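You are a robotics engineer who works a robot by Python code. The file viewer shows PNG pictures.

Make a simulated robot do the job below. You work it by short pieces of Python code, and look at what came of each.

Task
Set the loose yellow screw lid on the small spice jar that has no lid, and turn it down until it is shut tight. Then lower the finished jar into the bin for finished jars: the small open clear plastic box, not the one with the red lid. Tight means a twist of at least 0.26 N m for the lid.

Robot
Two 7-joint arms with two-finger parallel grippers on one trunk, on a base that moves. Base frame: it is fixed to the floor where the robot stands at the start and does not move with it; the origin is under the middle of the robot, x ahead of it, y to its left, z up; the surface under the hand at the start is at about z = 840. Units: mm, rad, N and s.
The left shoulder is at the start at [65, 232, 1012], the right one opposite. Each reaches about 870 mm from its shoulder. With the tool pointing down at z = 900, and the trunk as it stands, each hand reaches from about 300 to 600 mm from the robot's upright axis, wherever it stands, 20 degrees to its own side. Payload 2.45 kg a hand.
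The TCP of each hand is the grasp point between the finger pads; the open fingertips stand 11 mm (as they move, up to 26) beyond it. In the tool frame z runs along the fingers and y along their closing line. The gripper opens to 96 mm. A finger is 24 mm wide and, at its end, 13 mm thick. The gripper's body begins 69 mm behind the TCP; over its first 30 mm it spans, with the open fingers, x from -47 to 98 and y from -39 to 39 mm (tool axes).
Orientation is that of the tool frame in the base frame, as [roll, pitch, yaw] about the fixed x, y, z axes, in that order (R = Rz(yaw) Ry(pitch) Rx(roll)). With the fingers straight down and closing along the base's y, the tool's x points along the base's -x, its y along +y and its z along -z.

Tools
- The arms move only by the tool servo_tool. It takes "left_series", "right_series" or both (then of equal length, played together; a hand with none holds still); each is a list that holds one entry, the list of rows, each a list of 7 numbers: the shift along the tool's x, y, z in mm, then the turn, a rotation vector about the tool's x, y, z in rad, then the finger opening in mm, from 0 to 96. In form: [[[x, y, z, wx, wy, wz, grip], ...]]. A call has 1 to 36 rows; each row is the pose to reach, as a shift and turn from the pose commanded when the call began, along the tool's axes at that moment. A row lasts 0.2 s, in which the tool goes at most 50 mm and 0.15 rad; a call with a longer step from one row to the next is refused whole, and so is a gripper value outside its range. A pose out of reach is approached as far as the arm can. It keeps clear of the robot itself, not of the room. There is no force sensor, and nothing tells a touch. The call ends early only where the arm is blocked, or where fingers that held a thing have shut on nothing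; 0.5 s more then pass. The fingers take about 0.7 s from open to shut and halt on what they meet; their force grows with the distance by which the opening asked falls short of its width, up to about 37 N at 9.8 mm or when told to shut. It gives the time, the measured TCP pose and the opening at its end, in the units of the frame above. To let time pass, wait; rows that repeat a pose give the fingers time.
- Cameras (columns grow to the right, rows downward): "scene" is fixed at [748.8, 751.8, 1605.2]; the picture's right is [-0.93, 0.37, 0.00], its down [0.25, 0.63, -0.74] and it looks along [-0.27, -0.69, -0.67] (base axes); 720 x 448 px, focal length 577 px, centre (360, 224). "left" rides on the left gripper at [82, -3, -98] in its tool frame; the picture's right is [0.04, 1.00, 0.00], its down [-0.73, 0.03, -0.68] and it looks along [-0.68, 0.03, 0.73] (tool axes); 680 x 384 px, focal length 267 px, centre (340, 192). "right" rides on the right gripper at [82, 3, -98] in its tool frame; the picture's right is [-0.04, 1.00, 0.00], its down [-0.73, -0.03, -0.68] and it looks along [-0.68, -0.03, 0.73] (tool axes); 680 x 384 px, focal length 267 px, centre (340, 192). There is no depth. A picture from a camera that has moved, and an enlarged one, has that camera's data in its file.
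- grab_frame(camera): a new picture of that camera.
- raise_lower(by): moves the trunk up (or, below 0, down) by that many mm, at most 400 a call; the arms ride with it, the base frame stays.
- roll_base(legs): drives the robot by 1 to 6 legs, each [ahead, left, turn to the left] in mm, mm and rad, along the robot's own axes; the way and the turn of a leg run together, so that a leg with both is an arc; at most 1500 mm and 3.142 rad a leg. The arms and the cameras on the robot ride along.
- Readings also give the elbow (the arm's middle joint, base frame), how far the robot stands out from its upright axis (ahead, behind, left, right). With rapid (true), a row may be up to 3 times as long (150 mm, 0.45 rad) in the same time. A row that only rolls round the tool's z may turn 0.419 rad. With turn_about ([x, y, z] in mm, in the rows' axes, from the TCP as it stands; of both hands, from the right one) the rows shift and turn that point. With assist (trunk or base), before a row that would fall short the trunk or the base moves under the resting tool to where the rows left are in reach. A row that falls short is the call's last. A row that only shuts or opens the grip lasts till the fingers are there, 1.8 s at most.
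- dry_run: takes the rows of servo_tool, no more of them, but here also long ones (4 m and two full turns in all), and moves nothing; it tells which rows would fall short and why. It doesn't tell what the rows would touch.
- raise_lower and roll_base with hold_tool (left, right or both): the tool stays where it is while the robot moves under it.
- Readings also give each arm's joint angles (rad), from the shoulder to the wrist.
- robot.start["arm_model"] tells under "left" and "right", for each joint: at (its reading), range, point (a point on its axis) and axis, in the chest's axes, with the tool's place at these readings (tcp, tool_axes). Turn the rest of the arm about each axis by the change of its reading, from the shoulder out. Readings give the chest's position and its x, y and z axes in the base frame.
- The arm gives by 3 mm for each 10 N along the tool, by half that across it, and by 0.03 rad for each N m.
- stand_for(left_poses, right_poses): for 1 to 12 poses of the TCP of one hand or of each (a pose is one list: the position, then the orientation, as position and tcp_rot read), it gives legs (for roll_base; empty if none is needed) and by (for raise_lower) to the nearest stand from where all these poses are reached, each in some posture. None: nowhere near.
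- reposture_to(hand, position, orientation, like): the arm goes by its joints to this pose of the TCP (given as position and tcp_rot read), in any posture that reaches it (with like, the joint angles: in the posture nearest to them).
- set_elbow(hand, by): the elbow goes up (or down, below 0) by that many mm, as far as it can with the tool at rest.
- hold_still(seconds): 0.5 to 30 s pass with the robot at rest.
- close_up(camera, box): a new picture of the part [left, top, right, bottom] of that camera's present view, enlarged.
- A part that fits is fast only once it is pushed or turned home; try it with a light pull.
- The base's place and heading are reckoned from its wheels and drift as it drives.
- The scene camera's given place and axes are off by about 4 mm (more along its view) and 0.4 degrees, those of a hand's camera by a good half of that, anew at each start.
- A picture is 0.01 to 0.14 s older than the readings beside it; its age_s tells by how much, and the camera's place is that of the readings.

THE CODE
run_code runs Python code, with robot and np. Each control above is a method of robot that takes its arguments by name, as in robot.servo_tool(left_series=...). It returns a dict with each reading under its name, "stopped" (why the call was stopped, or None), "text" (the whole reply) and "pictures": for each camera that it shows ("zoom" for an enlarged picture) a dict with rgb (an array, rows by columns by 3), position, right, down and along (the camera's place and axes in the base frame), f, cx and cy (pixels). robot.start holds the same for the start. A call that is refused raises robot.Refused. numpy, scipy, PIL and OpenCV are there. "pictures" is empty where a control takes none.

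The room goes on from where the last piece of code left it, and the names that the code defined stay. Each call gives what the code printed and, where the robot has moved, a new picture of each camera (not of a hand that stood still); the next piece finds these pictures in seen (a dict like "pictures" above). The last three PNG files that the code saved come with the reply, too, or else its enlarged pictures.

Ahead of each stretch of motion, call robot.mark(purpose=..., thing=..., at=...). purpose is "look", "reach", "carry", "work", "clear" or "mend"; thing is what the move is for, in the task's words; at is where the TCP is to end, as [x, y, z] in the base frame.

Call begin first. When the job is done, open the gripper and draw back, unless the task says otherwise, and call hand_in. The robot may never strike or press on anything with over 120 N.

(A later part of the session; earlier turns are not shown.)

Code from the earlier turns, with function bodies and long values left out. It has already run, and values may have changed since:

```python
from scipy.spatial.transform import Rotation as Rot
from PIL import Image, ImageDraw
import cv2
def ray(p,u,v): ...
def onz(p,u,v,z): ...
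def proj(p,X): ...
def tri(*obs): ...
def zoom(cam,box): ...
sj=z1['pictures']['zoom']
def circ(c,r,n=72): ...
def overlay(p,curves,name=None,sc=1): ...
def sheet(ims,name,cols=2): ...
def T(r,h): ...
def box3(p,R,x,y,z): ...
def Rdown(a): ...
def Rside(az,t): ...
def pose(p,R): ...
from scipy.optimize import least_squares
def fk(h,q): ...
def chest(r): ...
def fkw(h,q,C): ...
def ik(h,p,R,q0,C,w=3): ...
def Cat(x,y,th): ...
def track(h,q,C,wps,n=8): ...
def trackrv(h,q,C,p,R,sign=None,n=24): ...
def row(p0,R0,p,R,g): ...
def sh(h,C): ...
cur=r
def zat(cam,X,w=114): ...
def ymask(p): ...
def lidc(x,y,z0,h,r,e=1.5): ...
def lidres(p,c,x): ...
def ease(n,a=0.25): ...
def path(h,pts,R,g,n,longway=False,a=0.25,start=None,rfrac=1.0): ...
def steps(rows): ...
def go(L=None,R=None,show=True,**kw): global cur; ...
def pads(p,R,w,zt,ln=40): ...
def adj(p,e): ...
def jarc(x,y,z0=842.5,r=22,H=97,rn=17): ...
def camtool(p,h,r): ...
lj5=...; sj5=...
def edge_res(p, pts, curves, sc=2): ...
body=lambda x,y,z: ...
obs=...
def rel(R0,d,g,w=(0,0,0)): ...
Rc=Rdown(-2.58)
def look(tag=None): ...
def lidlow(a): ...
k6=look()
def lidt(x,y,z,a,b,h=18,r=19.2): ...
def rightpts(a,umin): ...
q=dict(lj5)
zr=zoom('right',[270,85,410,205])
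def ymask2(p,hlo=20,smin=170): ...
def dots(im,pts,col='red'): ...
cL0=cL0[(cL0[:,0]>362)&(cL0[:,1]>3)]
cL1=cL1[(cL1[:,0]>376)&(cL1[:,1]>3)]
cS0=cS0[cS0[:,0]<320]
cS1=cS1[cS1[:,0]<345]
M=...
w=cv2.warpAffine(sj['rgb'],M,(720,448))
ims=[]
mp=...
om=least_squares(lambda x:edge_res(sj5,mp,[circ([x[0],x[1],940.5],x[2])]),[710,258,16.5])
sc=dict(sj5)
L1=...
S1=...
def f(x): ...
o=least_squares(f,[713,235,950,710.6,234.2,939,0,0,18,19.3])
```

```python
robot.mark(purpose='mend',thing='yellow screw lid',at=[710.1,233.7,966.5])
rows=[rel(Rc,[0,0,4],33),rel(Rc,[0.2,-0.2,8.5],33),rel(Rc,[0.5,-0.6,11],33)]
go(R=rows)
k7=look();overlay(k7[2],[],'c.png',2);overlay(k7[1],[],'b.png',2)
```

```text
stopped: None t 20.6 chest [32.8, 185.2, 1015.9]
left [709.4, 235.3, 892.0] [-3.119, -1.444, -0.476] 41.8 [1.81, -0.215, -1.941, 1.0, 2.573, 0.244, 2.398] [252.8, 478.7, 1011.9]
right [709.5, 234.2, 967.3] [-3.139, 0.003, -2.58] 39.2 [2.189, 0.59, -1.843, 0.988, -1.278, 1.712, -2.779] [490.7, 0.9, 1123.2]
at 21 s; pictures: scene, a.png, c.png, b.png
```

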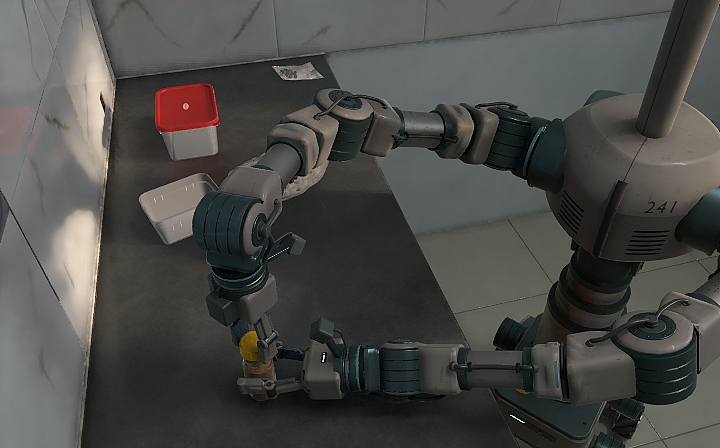

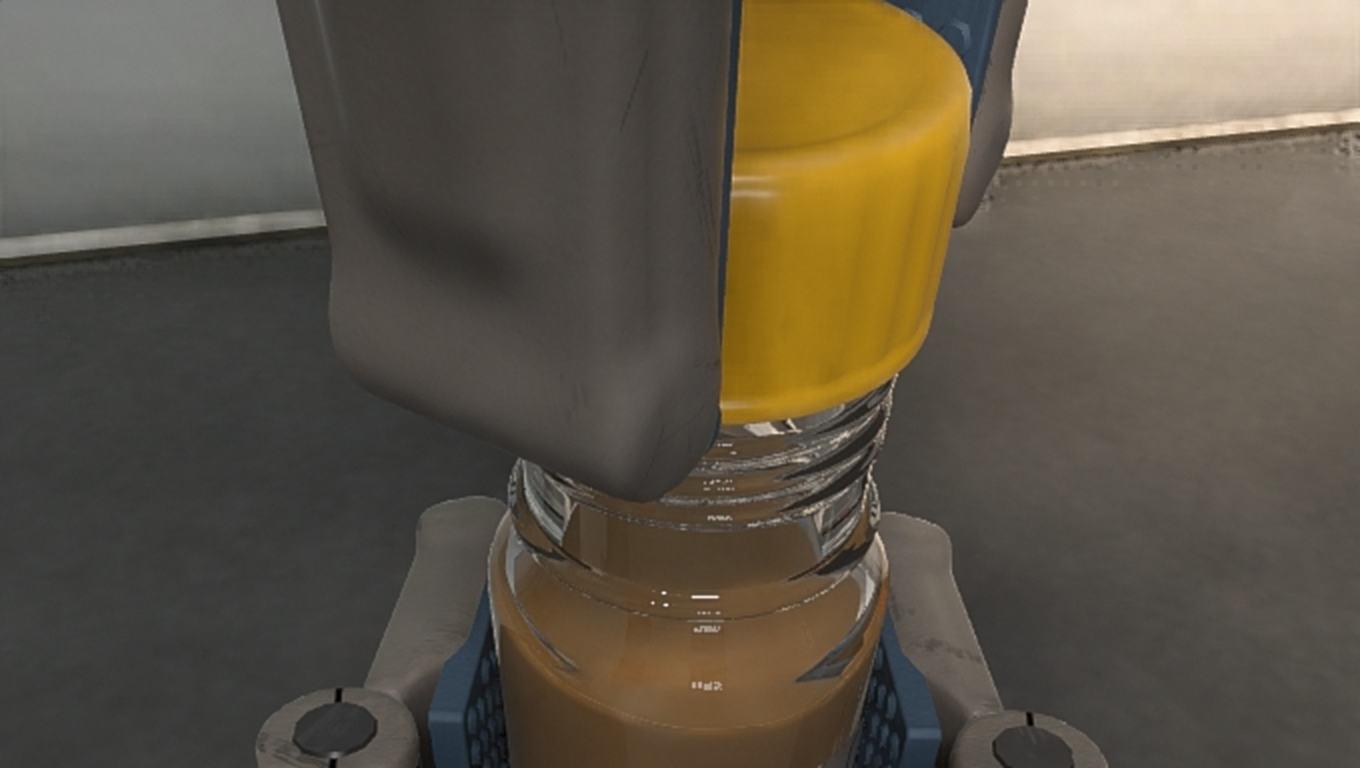

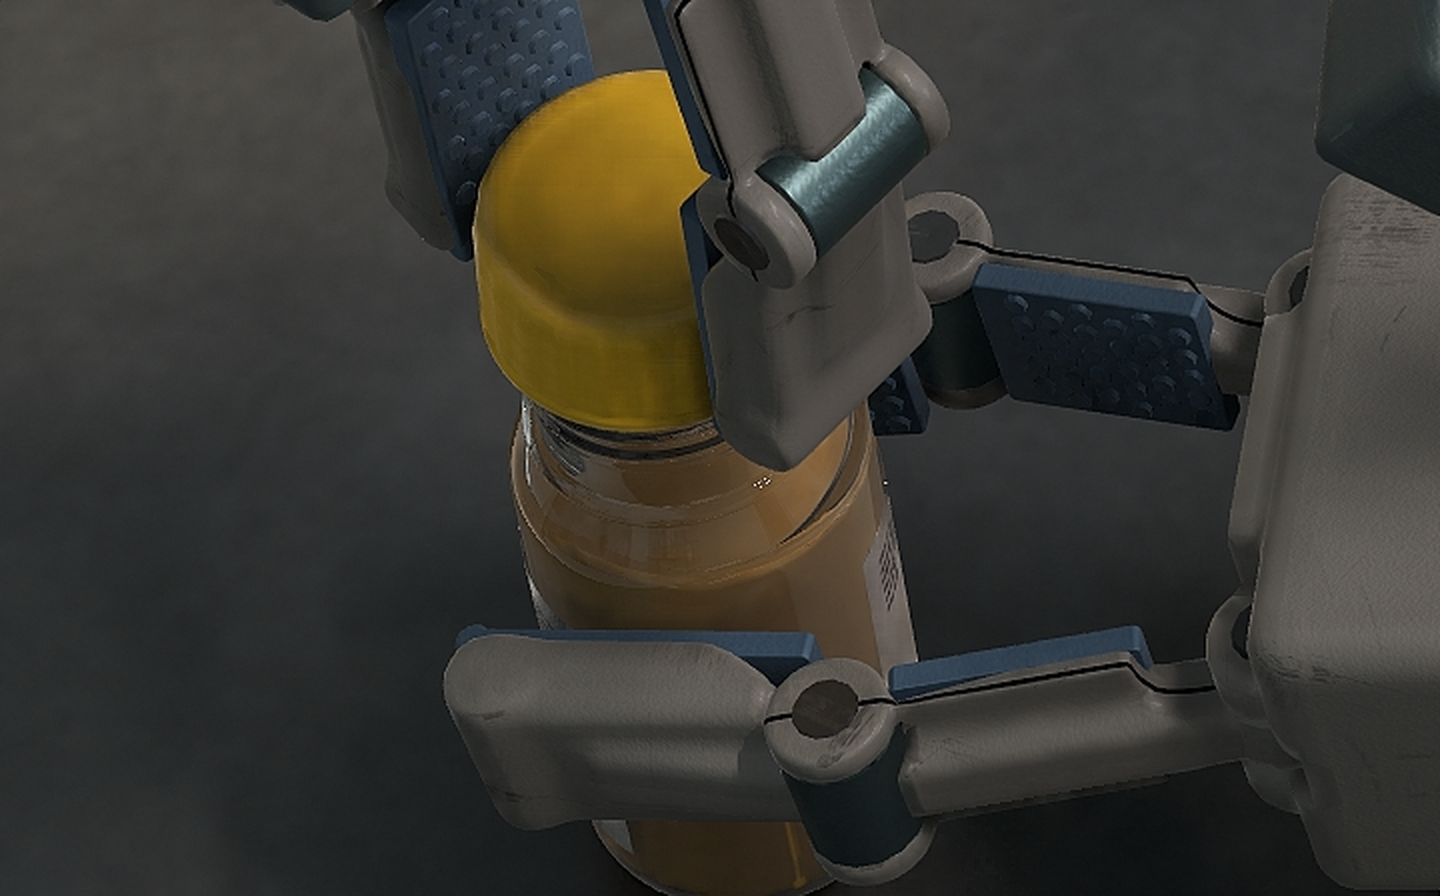

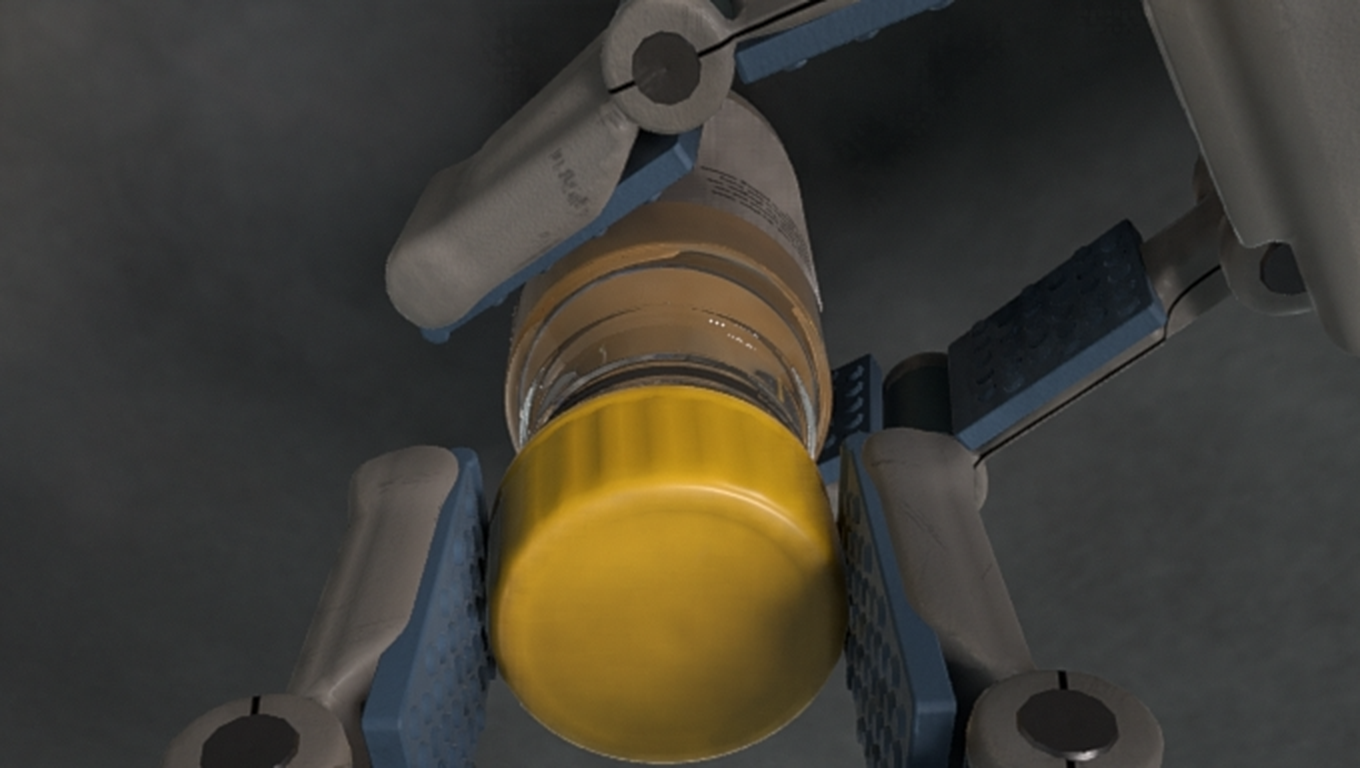

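```python
L2=[(885,0),(920,18),(950,45),(968,78),(972,105),(966,155),(950,235),(933,315),(922,348),(903,368),(870,390),(830,407),(790,417),(750,423),(722,424)]
S2=[(473,235),(476,285),(486,345),(510,382),(560,417),(620,431),(680,428),(480,185),(510,135),(565,91),(620,72),(660,70)]
def f(x):
    A=lidt(*x[:3],0,0,x[8],x[9]);B=lidt(*x[3:8],x[8],x[9]);Cc=lidt(*x[10:15],x[8],x[9])
    return np.r_[edge_res(lj5,obs['L'][1],A),edge_res(sc,obs['S'][1],A),edge_res(lj5,L1,B),edge_res(sc,S1,B),edge_res(lj5,L2,Cc),edge_res(sc,S2,Cc)]
o=least_squares(f,[713,235,950,710.6,234.2,939,0,0,18,19.3,711,234,943,0,0]);np.set_printoptions(suppress=True);print(o.x.round(3),o.fun.std())
# the jar's axis from pairs of opposite outline points
def lat(p,a,b,z):
    u=np.array(p['position'][:2])-[710.6,234.2];u/=np.linalg.norm(u);n=np.array([-u[1],u[0]])
    oo=least_squares(lambda x:edge_res(p,[a,b],[circ([*(np.array([710.6,234.2])+n*x[0]),zz],x[1]) for zz in(z-15,z+15)]),[0,18]);return n.round(2),oo.x.round(2)
print('L',lat(lj5,(510,365),(899,350),938),lat(lj5,(508,495),(879,505),921),lat(lj5,(490,590),(887,600),909))
print('S',lat(sc,(517,335),(812,295),938),lat(sc,(512,475),(872,420),905))
q=dict(sc);q['rgb']=np.clip(w*1.8,0,255).astype(np.uint8)
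neck=[circ([710.6,234.2,940.5],16.3),circ([710.6,234.2,940.5],13.8),circ([710.6,234.2,921],18.2)]
sheet([overlay(q,neck,None,3).crop((700,200,1400,900)),overlay(lj5,neck,None,3).crop((700,300,1400,1000))],'a.png')
```

```text
[712.085 235.635 950.375 709.235 235.544 940.752  -0.051  -0.046  17.404
  19.3   711.329 234.281 942.683  -0.054  -0.045] 0.18573730070106206
L (array([-0.47, -0.88]), array([-0.17, 16.79])) (array([-0.47, -0.88]), array([-0.25, 17.99])) (array([-0.47, -0.88]), array([-0.23, 20.83]))
S (array([-1.  ,  0.08]), array([ 0.23, 16.82])) (array([-1.  ,  0.08]), array([ 0.33, 21.06]))
at 21 s; pictures: a.png
```

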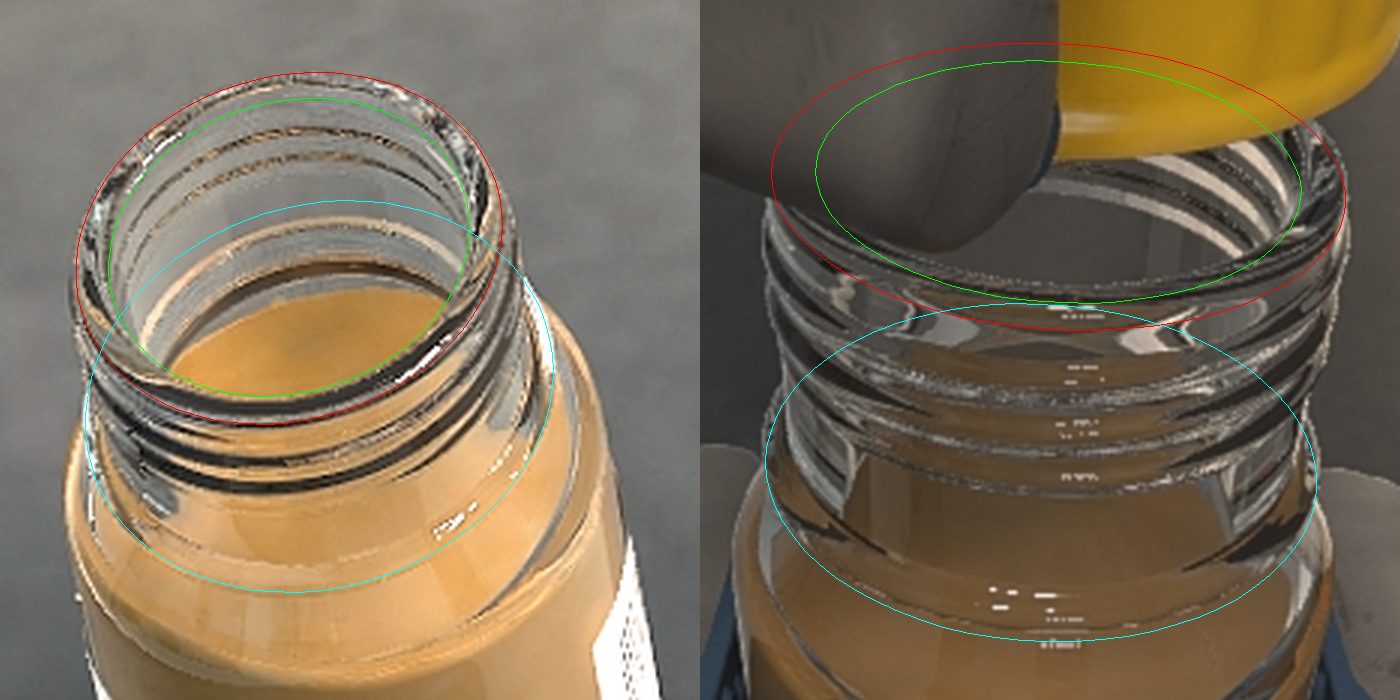

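```python
from scipy.ndimage import map_coordinates, gaussian_filter
from scipy.spatial import ConvexHull
def chroma(rgb):
    f_=gaussian_filter(rgb.astype(float),(0.7,0.7,0));return (f_[...,0]*.5+f_[...,1]*.5-f_[...,2])
def snap(p,rgb,curves,keep):
    uv=proj(p,np.vstack(curves));H=uv[ConvexHull(uv).vertices];H=np.vstack([H,H[:1]]);L=np.r_[0,np.cumsum(np.linalg.norm(np.diff(H,axis=0),axis=1))]
    t=np.arange(0,L[-1],4);Q=np.c_[np.interp(t,L,H[:,0]),np.interp(t,L,H[:,1])];Tn=np.roll(Q,-1,0)-np.roll(Q,1,0);N=np.c_[Tn[:,1],-Tn[:,0]];N/=np.linalg.norm(N,axis=1)[:,None]
    ch=chroma(rgb);out=[];ss=np.arange(-5,5.01,0.25)
    for q_,n in zip(Q,N):
        if not keep(*q_):continue
        v=map_coordinates(ch,[q_[1]+ss*n[1],q_[0]+ss*n[0]],order=1);g=np.convolve(-np.gradient(v),np.ones(5)/5,'same');i=g.argmax()
        if g[i]>0.8: out.append(q_+ss[i]*n+0.5)
    return np.array(out)*2
sets=[(lj5,sj5,[712.1,235.6,950.4,0,0],360,318),(k6[0],k6[2],o.x[3:8],376,343),(k7[0],k7[2],o.x[10:15],376,328)]
E=[]
for a,c,x,ul,us in sets:
    cv=lidt(*x,17.4,19.3);E.append((snap(lj5,a['rgb'],cv,lambda u,v:u>ul and v>6),snap(sc,c['rgb'],cv,lambda u,v:u<us)))
def lid2(x,y,z,a,b,h,r,r2,e):
    R=Rot.from_rotvec([a,b,0]).as_matrix()
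    pr_=[(0,r-0.4),(0.5,r),(1.2,r)]+[(h-e+e*np.sin(t),r2-e+e*np.cos(t)) for t in np.linspace(0,np.pi/2,5)]
    return [circ([0,0,zz],rr,48)@R.T+[x,y,z] for zz,rr in pr_]
def f(x):
    out=[]
    for i,(eL,eS) in enumerate(E):
        cv=lid2(*x[5*i:5*i+5],*x[15:19]);s2=dict(sc);s2['position']=sc['position']+[0,0,x[19]]
        out+=[edge_res(lj5,eL,cv),edge_res(s2,eS,cv)]
    return np.concatenate(out+[[(x[16]-19.3)*3,(x[19]-1)*1]])
o2=least_squares(f,np.r_[712.1,235.6,950.4,0,0,o.x[3:8],o.x[10:15],17.5,19.3,19.2,2,1],loss='soft_l1',f_scale=0.2)
print(o2.x[:15].reshape(3,5).round(3),o2.x[15:].round(2),o2.fun.std())
```

```text
[[712.052 235.897 950.228   0.014   0.005]
 [709.426 235.795 940.708  -0.011  -0.053]
 [711.27  234.74  942.589  -0.016  -0.05 ]] [17.94 19.55 19.01  2.58 -0.24] 0.09635230342915416
at 21 s; pictures: none, as the robot has not moved
```

```python
wv=Rc.T@np.array([0.03,0.045,0])
rows=[rel(Rc,[-0.3,-0.15,0.2],33,wv*0.5),rel(Rc,[-0.6,-0.3,0.1],33,wv)]+[rel(Rc,[-0.6,-0.3,-z],33,wv) for z in (0.4,1.1,1.9,2.7,3.6,4.5)]
go(R=rows,turn_about=[-0.9,0,24.6])
Rc=Rc@Rot.from_rotvec(wv).as_matrix()
k8=look()
shape=o2.x[15:19]
def fitlid(k,x0,keepL=lambda u,v:u>385 and v>6,keepS=lambda u,v:u<322):
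    x=np.array(x0,float)
    for it in range(5):
        cv=lid2(*x,*shape);eL=snap(lj5,k[0]['rgb'],cv,keepL);eS=snap(sc,k[2]['rgb'],cv,keepS)
        oo=least_squares(lambda x:np.r_[edge_res(lj5,eL,lid2(*x,*shape)),edge_res(sc,eS,lid2(*x,*shape)),x[3:]*3],x,loss='soft_l1',f_scale=0.2);x=oo.x
    print('lid',x.round(3),len(eL),len(eS),oo.fun.std().round(2));return x
x8=fitlid(k8,[710.6,234.4,cur['right_position'][2]-24.3,0,0])
```

```text
stopped: None t 22.6 chest [33.0, 185.1, 1016.0]
left [709.4, 235.3, 891.9] [-3.123, -1.443, -0.471] 41.8 [1.81, -0.215, -1.941, 1.002, 2.573, 0.244, 2.398] [252.8, 478.7, 1011.9]
right [709.0, 233.9, 961.3] [3.093, -0.021, -2.58] 39.2 [2.164, 0.593, -1.826, 0.953, -1.244, 1.723, -2.803] [493.8, 2.6, 1116.6]
lid [709.848 235.005 937.832   0.021   0.001] 81 67 0.08
at 23 s; pictures: scene, right, a.png, b.png
```

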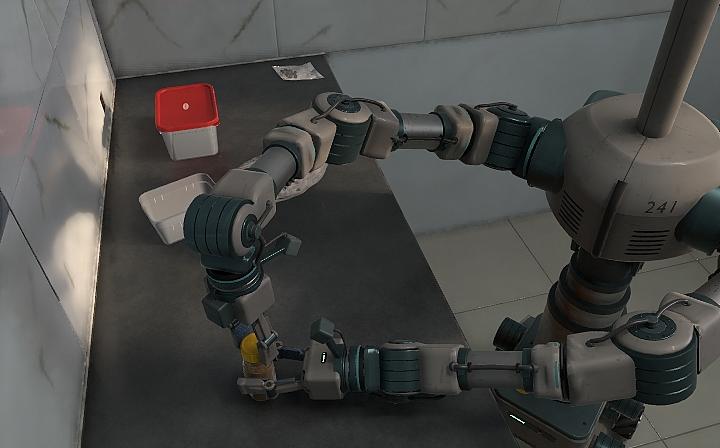

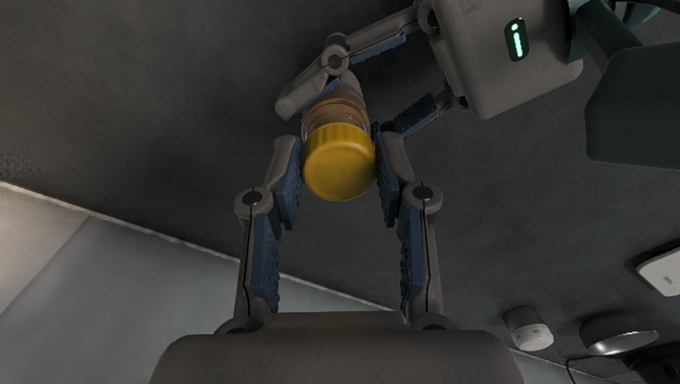

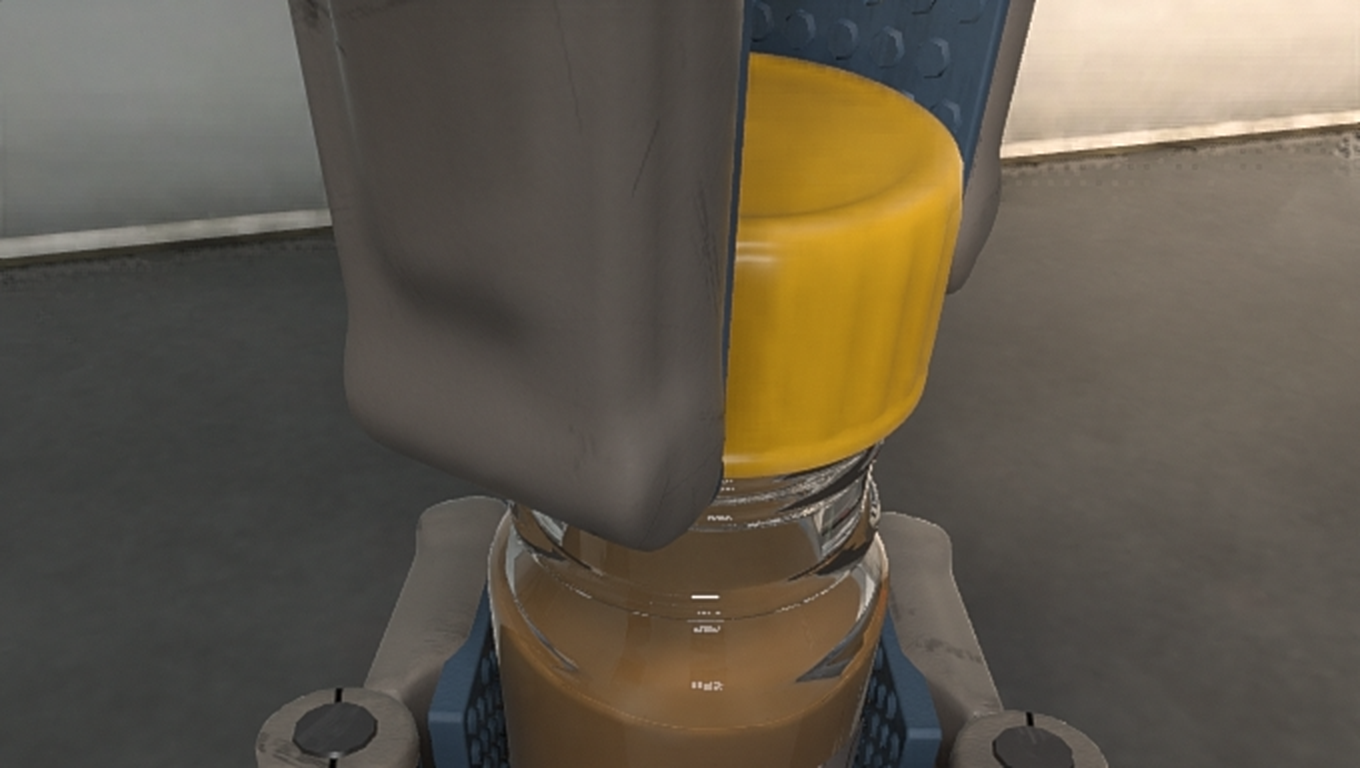

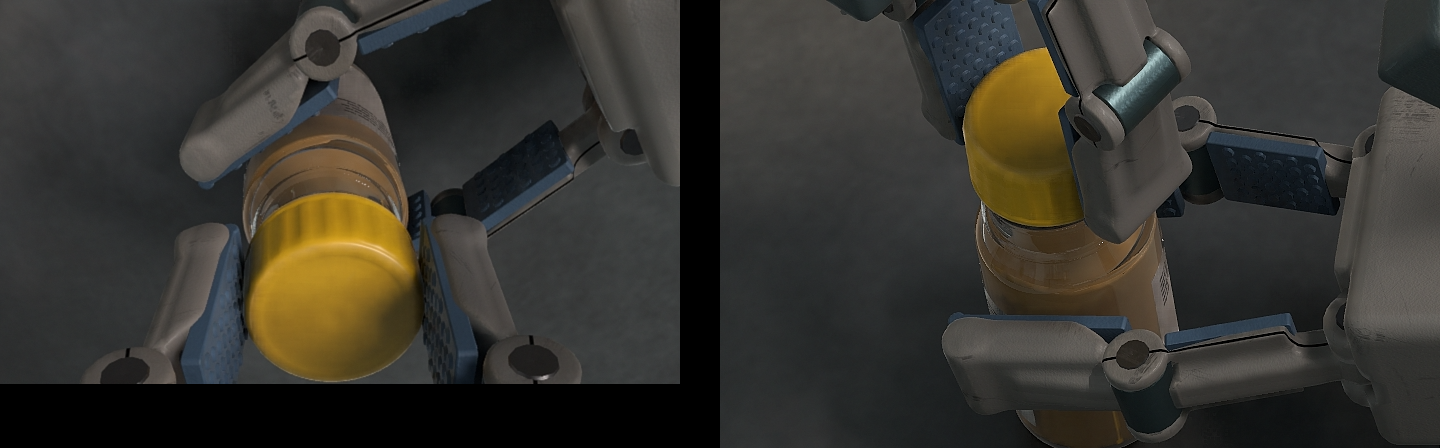

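```python
robot.mark(purpose='carry',thing='yellow screw lid',at=[709.3,233.7,954.5])
rows=[rel(Rc,[0.3*u,-0.2*u,-7*u],33) for u in (0.15,0.38,0.62,0.85,1)]
go(R=rows)
k9=look();x9=fitlid(k9,[710.1,234.8,cur['right_position'][2]-23.8,0.02,0])
```

```text
stopped: None t 23.9 chest [33.0, 185.1, 1016.0]
left [709.3, 235.3, 891.9] [-3.118, -1.446, -0.477] 41.8 [1.808, -0.213, -1.939, 1.002, 2.571, 0.246, 2.398] [252.8, 478.7, 1011.9]
right [709.6, 233.7, 956.9] [3.093, -0.021, -2.58] 39.2 [2.157, 0.599, -1.826, 0.965, -1.248, 1.71, -2.798] [493.9, 0.1, 1112.1]
lid [709.982 235.194 932.264   0.024   0.001] 75 65 0.08
at 24 s; pictures: scene, right, a.png, b.png
```

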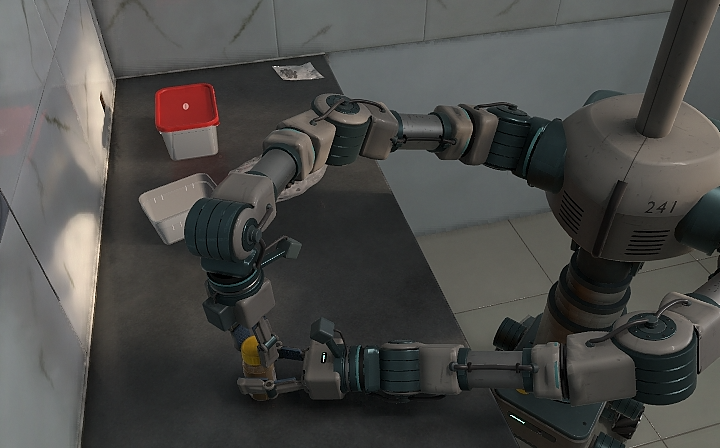

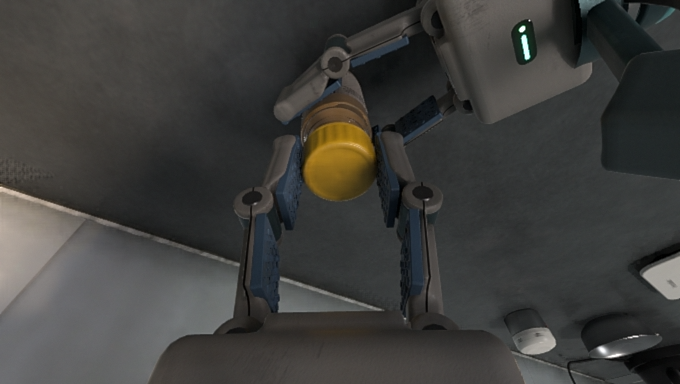

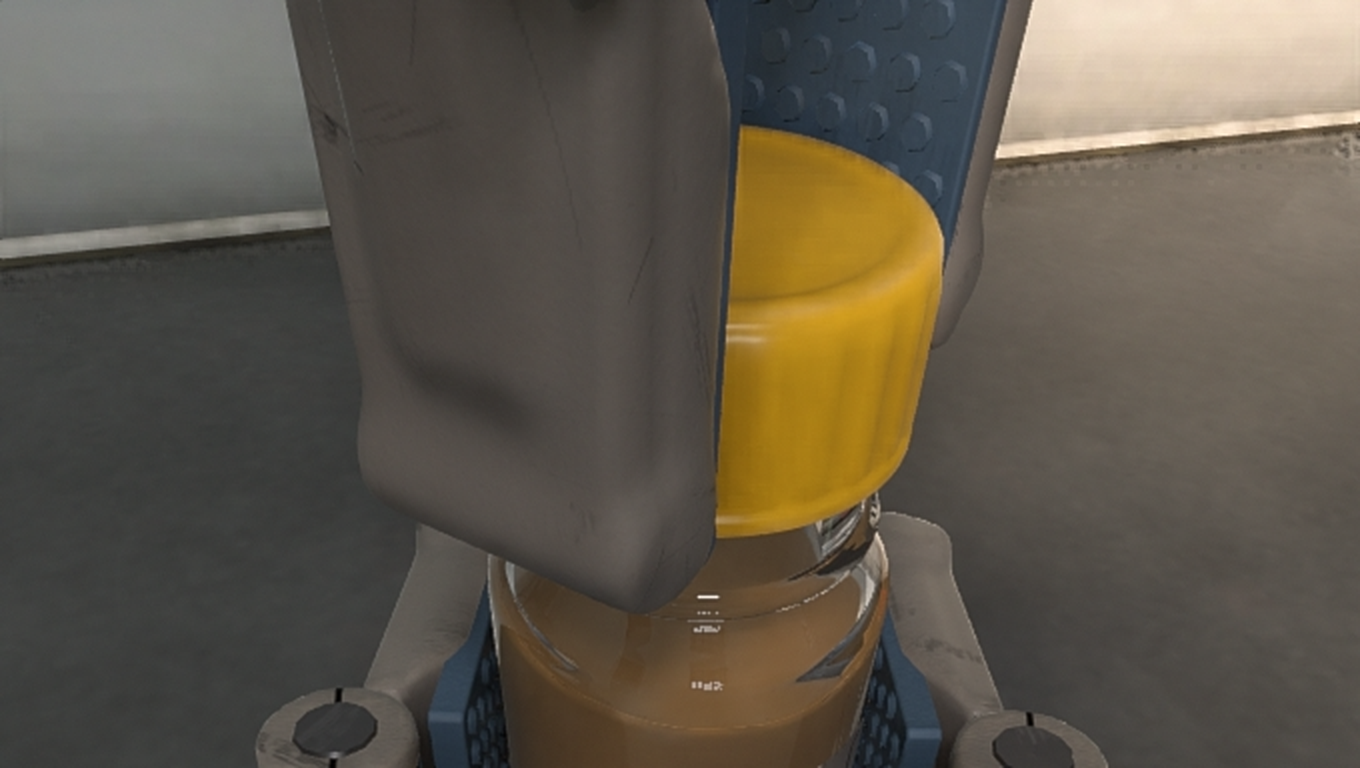

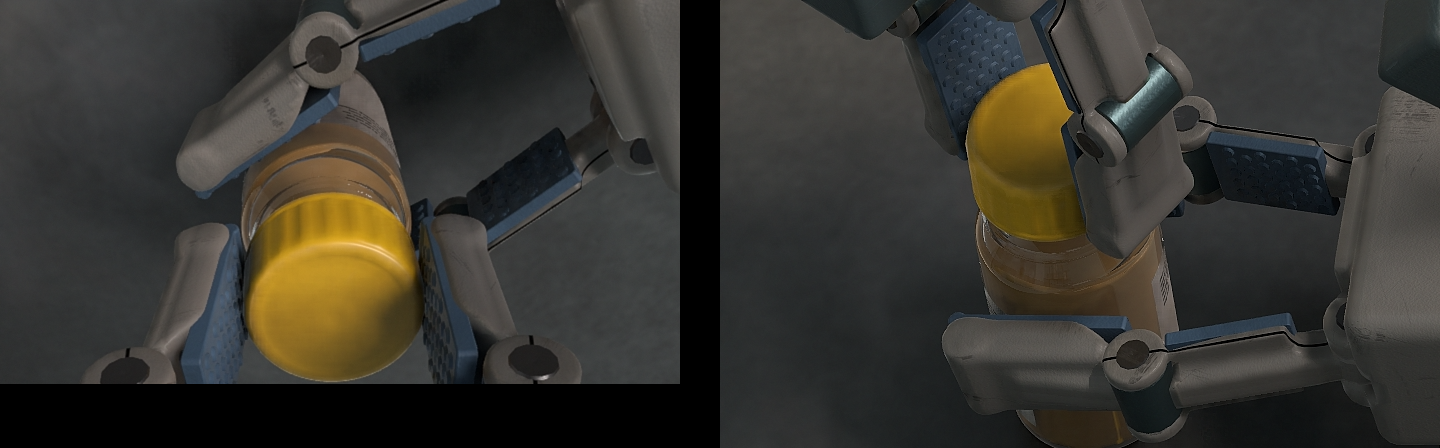

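```python
robot.mark(purpose='mend',thing='yellow screw lid',at=[709.3,234.8,957.5])
Rn=Rdown(-2.52);wv=Rot.from_matrix(Rc.T@Rn).as_rotvec()
dd=np.array([0.85,0.4,2.2])
rows=[rel(Rc,[0,0,0.8],46),rel(Rc,dd*0.6,46,wv*0.5),rel(Rc,dd,46,wv)]
go(R=rows,turn_about=[-0.9,0,24.6]);Rc=Rn
k10=look();x10=fitlid(k10,x9,keepS=lambda u,v:u<335)
overlay(k10[1],[],'c.png',2)
```

```text
stopped: None t 25.0 chest [32.8, 185.1, 1016.0]
left [709.3, 235.3, 891.9] [-3.121, -1.443, -0.478] 41.8 [1.808, -0.215, -1.941, 1.0, 2.571, 0.244, 2.398] [252.8, 478.7, 1011.9]
right [710.3, 235.3, 957.6] [-3.136, 0.0, -2.524] 45.5 [2.171, 0.592, -1.838, 0.995, -1.288, 1.707, -2.833] [493.3, 2.1, 1118.1]
lid [710.287 235.048 930.848   0.024   0.01 ] 73 72 0.07
at 25 s; pictures: scene, right, a.png, b.png, c.png
```

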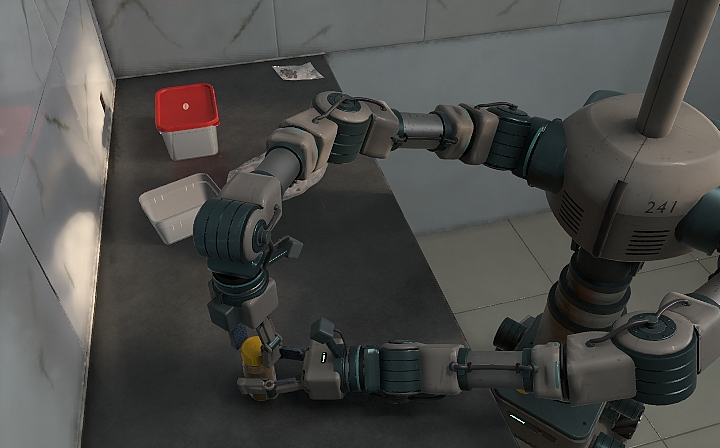

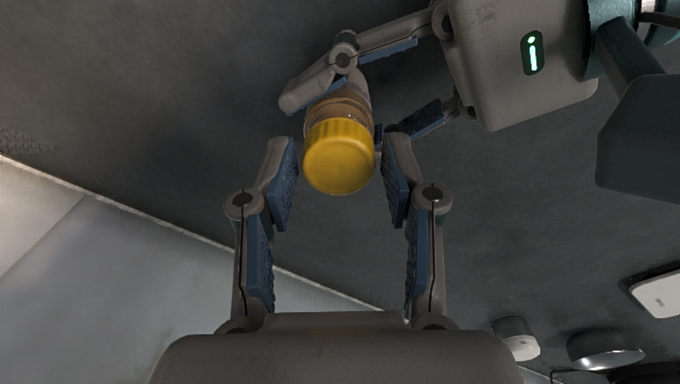

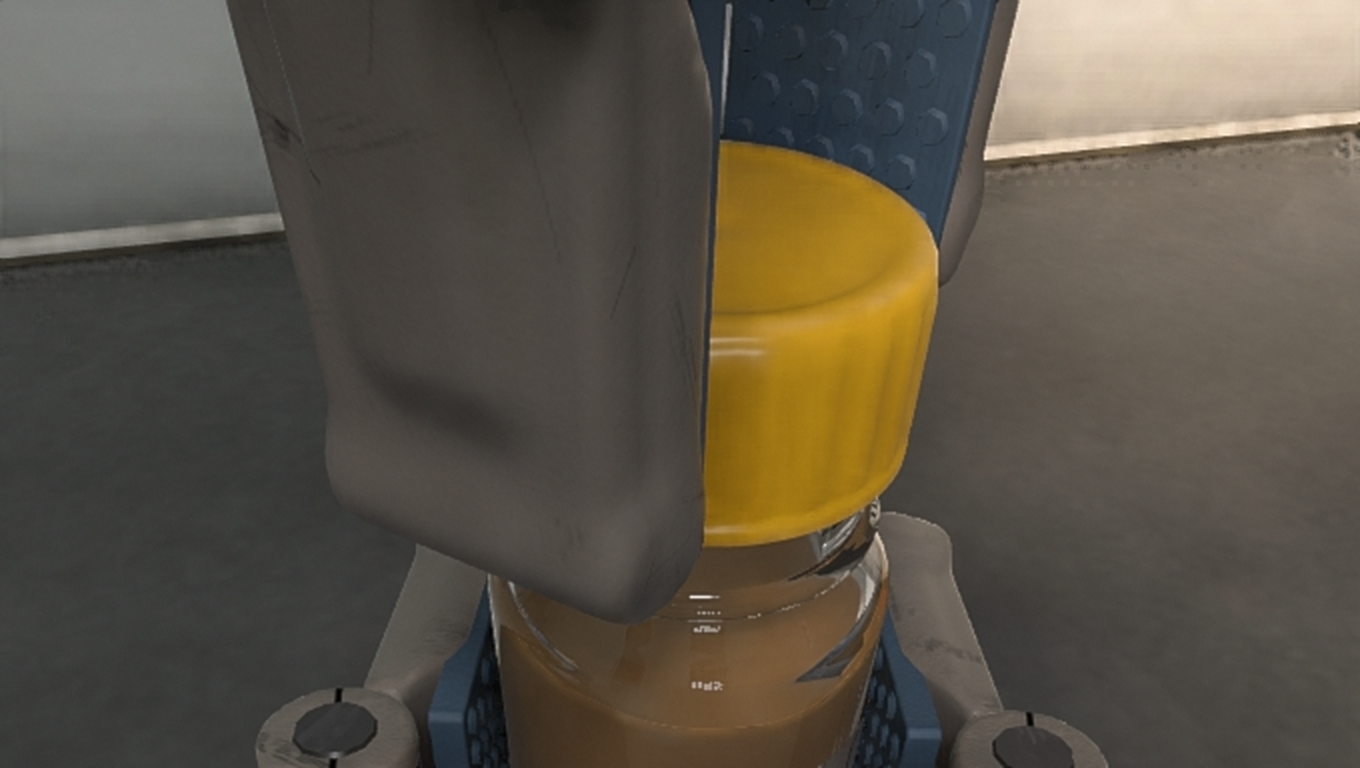

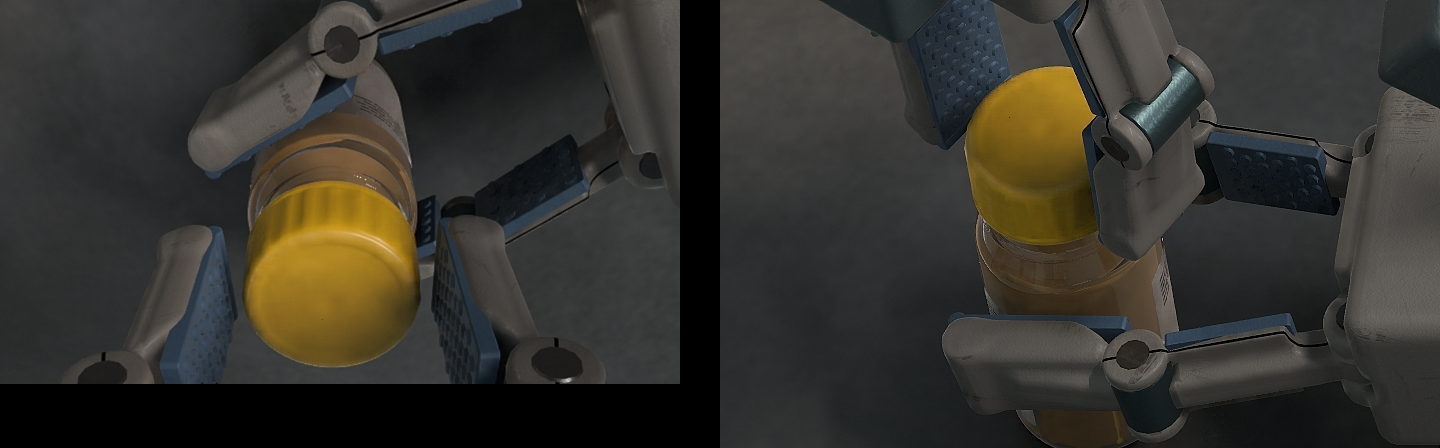

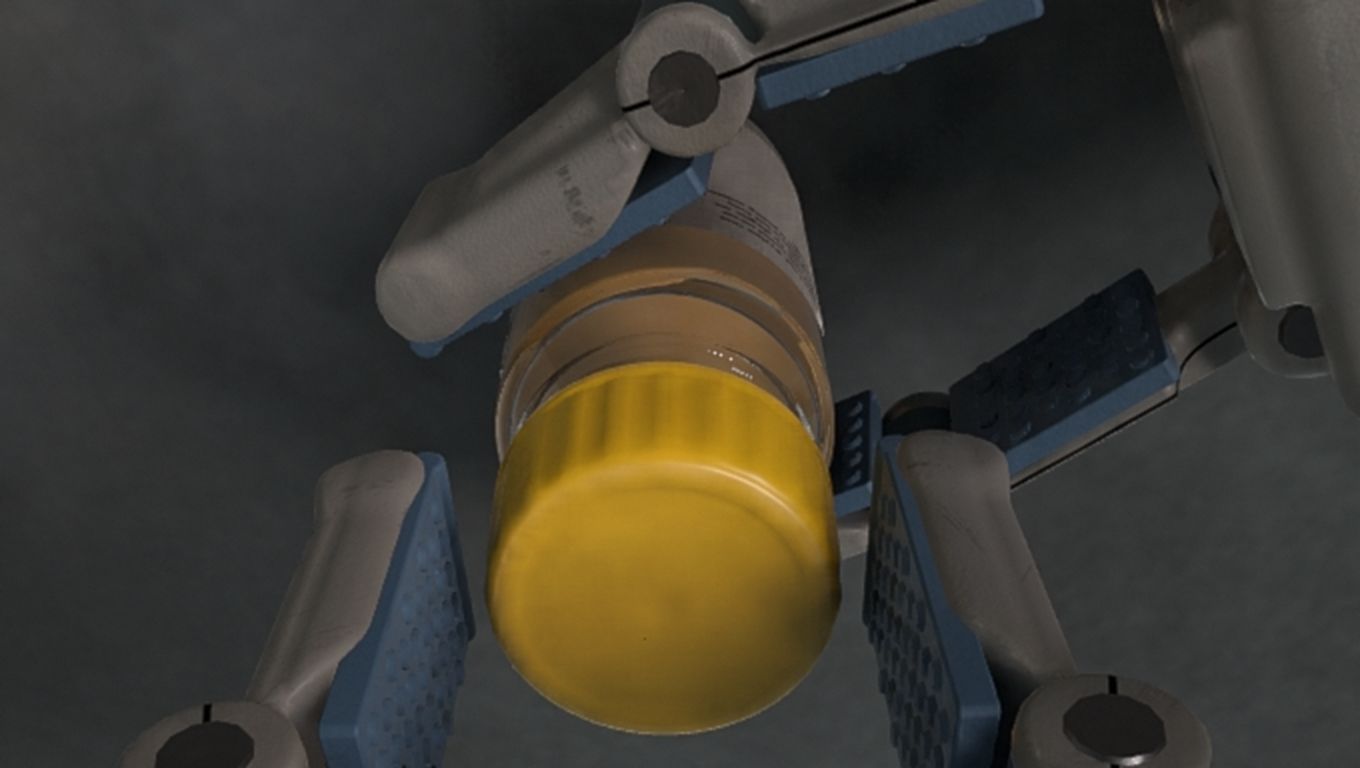

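```python
bg0=zoom('left',[510,0,680,96]);bgl0=zoom('left',[0,20,170,116])
def turnrows(ang,n,g,z0=0,pitch=3.2,a=0.2):
    return [[0.,0.,float(z0*min(1,(i+1)/2)+pitch*ang*u/2/np.pi),0.,0.,float(ang*u),float(g)] for i,u in enumerate(ease(n,a))]
rows=[[0,0,0.6,0,0,0,33.]]+turnrows(4.2,17,33,z0=2.0)
print(steps(rows));dr=robot.dry_run(right_series=[rows+[[0,0,4.9,0,0,5.75,33]]]);print(dr['text'])
if 'every row' in dr['text']:
    robot.mark(purpose='work',thing='yellow screw lid',at=[710.3,235,953.5])
    go(R=rows);yawc=-2.52-4.2;print('yaw cmd',(yawc+np.pi)%(2*np.pi)-np.pi)
    k11=look()
```

```text
(np.float64(1.1), np.float64(0.309))
every row is in reach
stopped: None t 29.1 chest [32.1, 184.2, 1014.8]
left [708.2, 236.1, 891.9] [-3.131, -1.444, -0.465] 41.8 [1.817, -0.213, -1.943, 1.005, 2.58, 0.246, 2.398] [253.6, 476.7, 1009.7]
right [710.8, 235.4, 954.9] [-3.138, 0.0, -0.43] 39.4 [2.33, 0.538, -2.206, 1.007, -1.011, 1.55, 1.299] [476.3, 8.9, 1157.4]
yaw cmd -0.4368146928204144
at 29 s; pictures: scene, right, a.png, b.png
```

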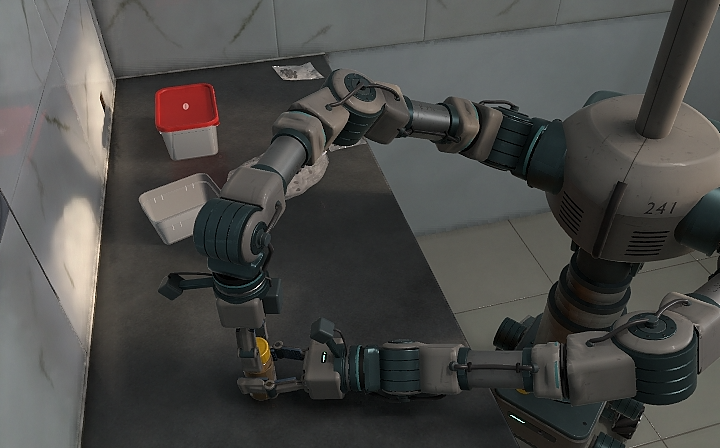

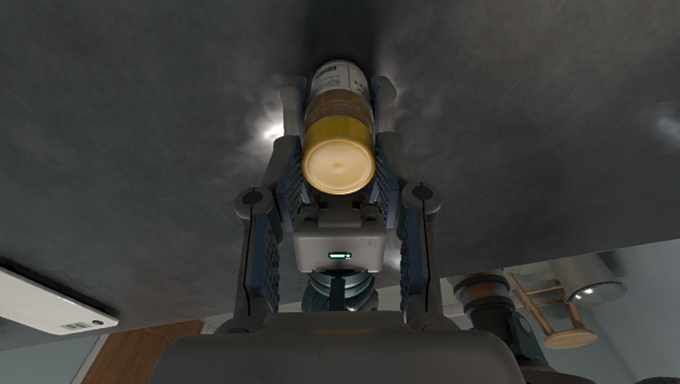

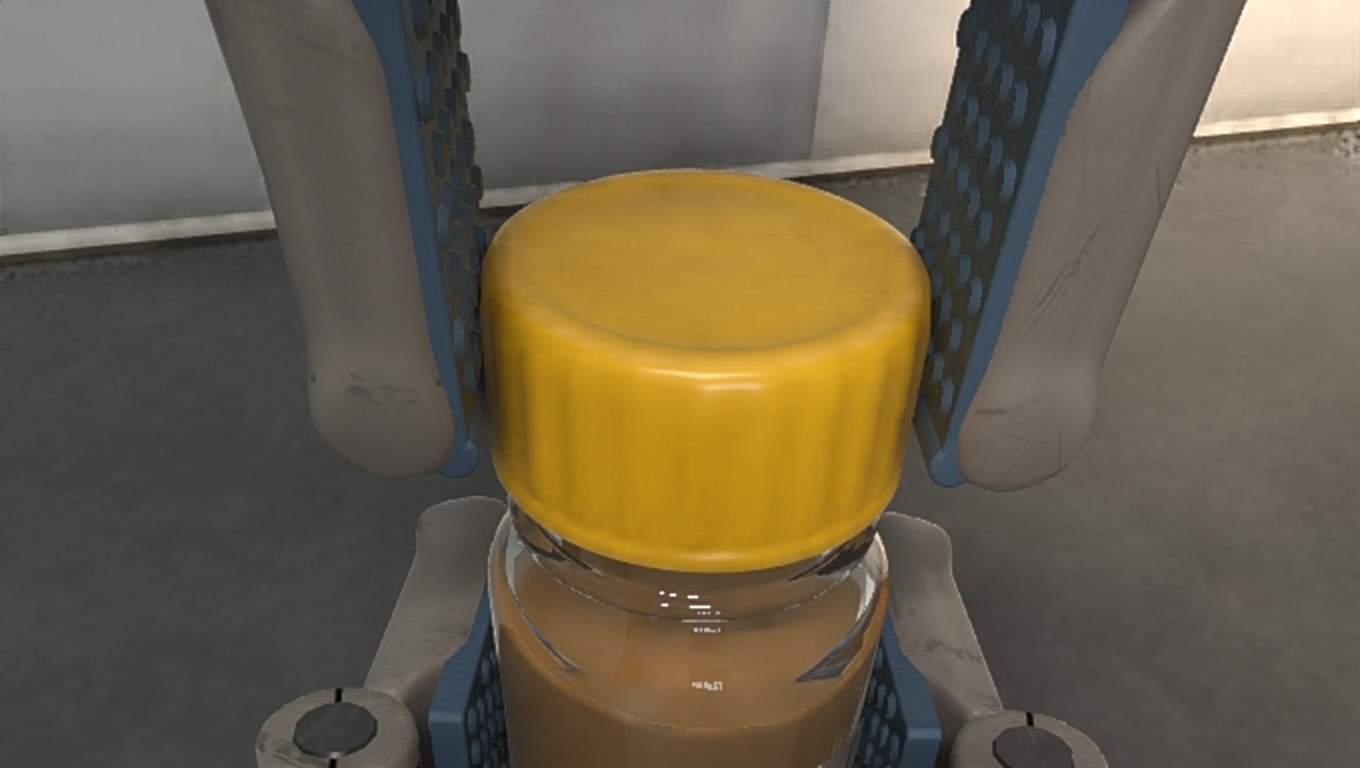

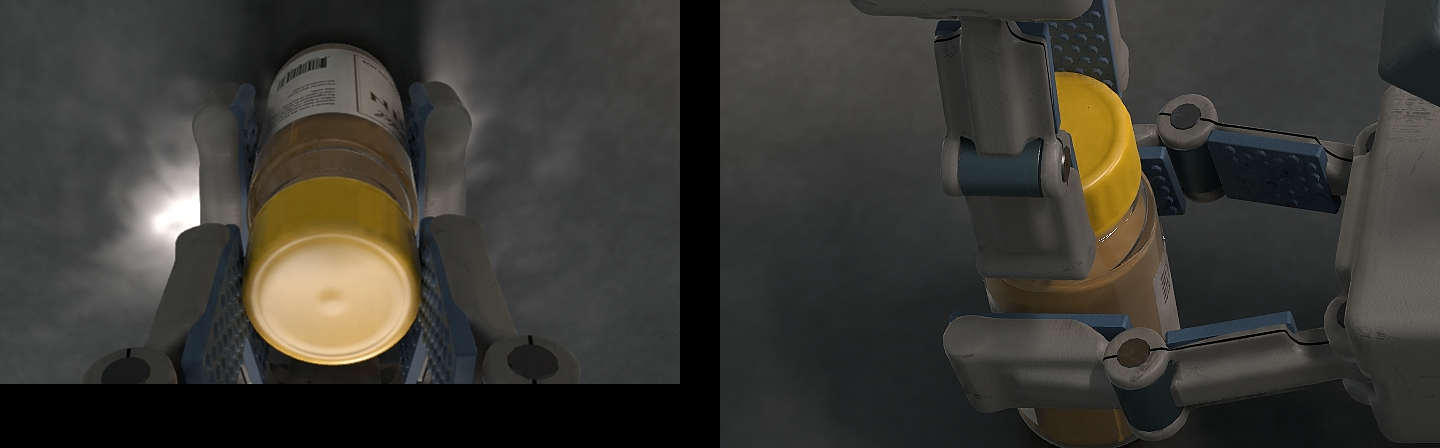

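```python
def edges(a):
    ch=chroma(a['rgb']);col=ch[:,368:378].mean(1);g=np.gradient(col)
    return int(g[20:130].argmax()+20),int(g[230:330].argmin()+230)
def shift(a,b):
    A=cv2.cvtColor(a['rgb'],cv2.COLOR_RGB2GRAY).astype(np.float32);B=cv2.cvtColor(b['rgb'],cv2.COLOR_RGB2GRAY).astype(np.float32)
    A=cv2.GaussianBlur(A,(0,0),1.5)-cv2.GaussianBlur(A,(0,0),8);B=cv2.GaussianBlur(B,(0,0),1.5)-cv2.GaussianBlur(B,(0,0),8)
    m=cv2.matchTemplate(B,A[60:-60,100:-100],cv2.TM_CCOEFF_NORMED);_,v,_,l=cv2.minMaxLoc(m);return l[0]-100,l[1]-60,round(v,2)
lab11=zoom('left',[255,170,425,266]);bg11=zoom('left',[510,0,680,96])
print('edges',edges(k10[0]),edges(k11[0]),'bg',shift(bg0,bg11))
go(R=turnrows(1.6,9,33,pitch=3.4,a=0.3));yawc-=1.6;print('yaw cmd',(yawc+np.pi)%(2*np.pi)-np.pi)
lab12=zoom('left',[255,170,425,266]);bg12=zoom('left',[510,0,680,96])
k12=look();print('edges',edges(k12[0]),'bg',shift(bg0,bg12),'label',shift(lab11,lab12))
sheet([overlay(lab11,[]),overlay(lab12,[])],'c.png')
```

```text
edges (71, 272) (87, 285) bg (-4, -1, 0.98)
stopped: None t 31.1 chest [32.1, 184.2, 1015.3]
left [707.9, 236.3, 891.9] [-3.127, -1.442, -0.48] 41.0 [1.806, -0.209, -1.927, 1.004, 2.557, 0.23, 2.4] [254.9, 478.8, 1006.5]
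right [710.1, 235.5, 953.3] [-3.14, -0.004, -2.022] 39.4 [2.32, 0.536, -2.196, 1.005, -1.025, 1.557, 2.897] [479.9, 8.3, 1151.1]
yaw cmd -2.036814692820414
edges (31, 318) bg (-24, -8, 0.92) label (0, 3, 0.56)
at 31 s; pictures: scene, right, a.png, b.png, c.png
```

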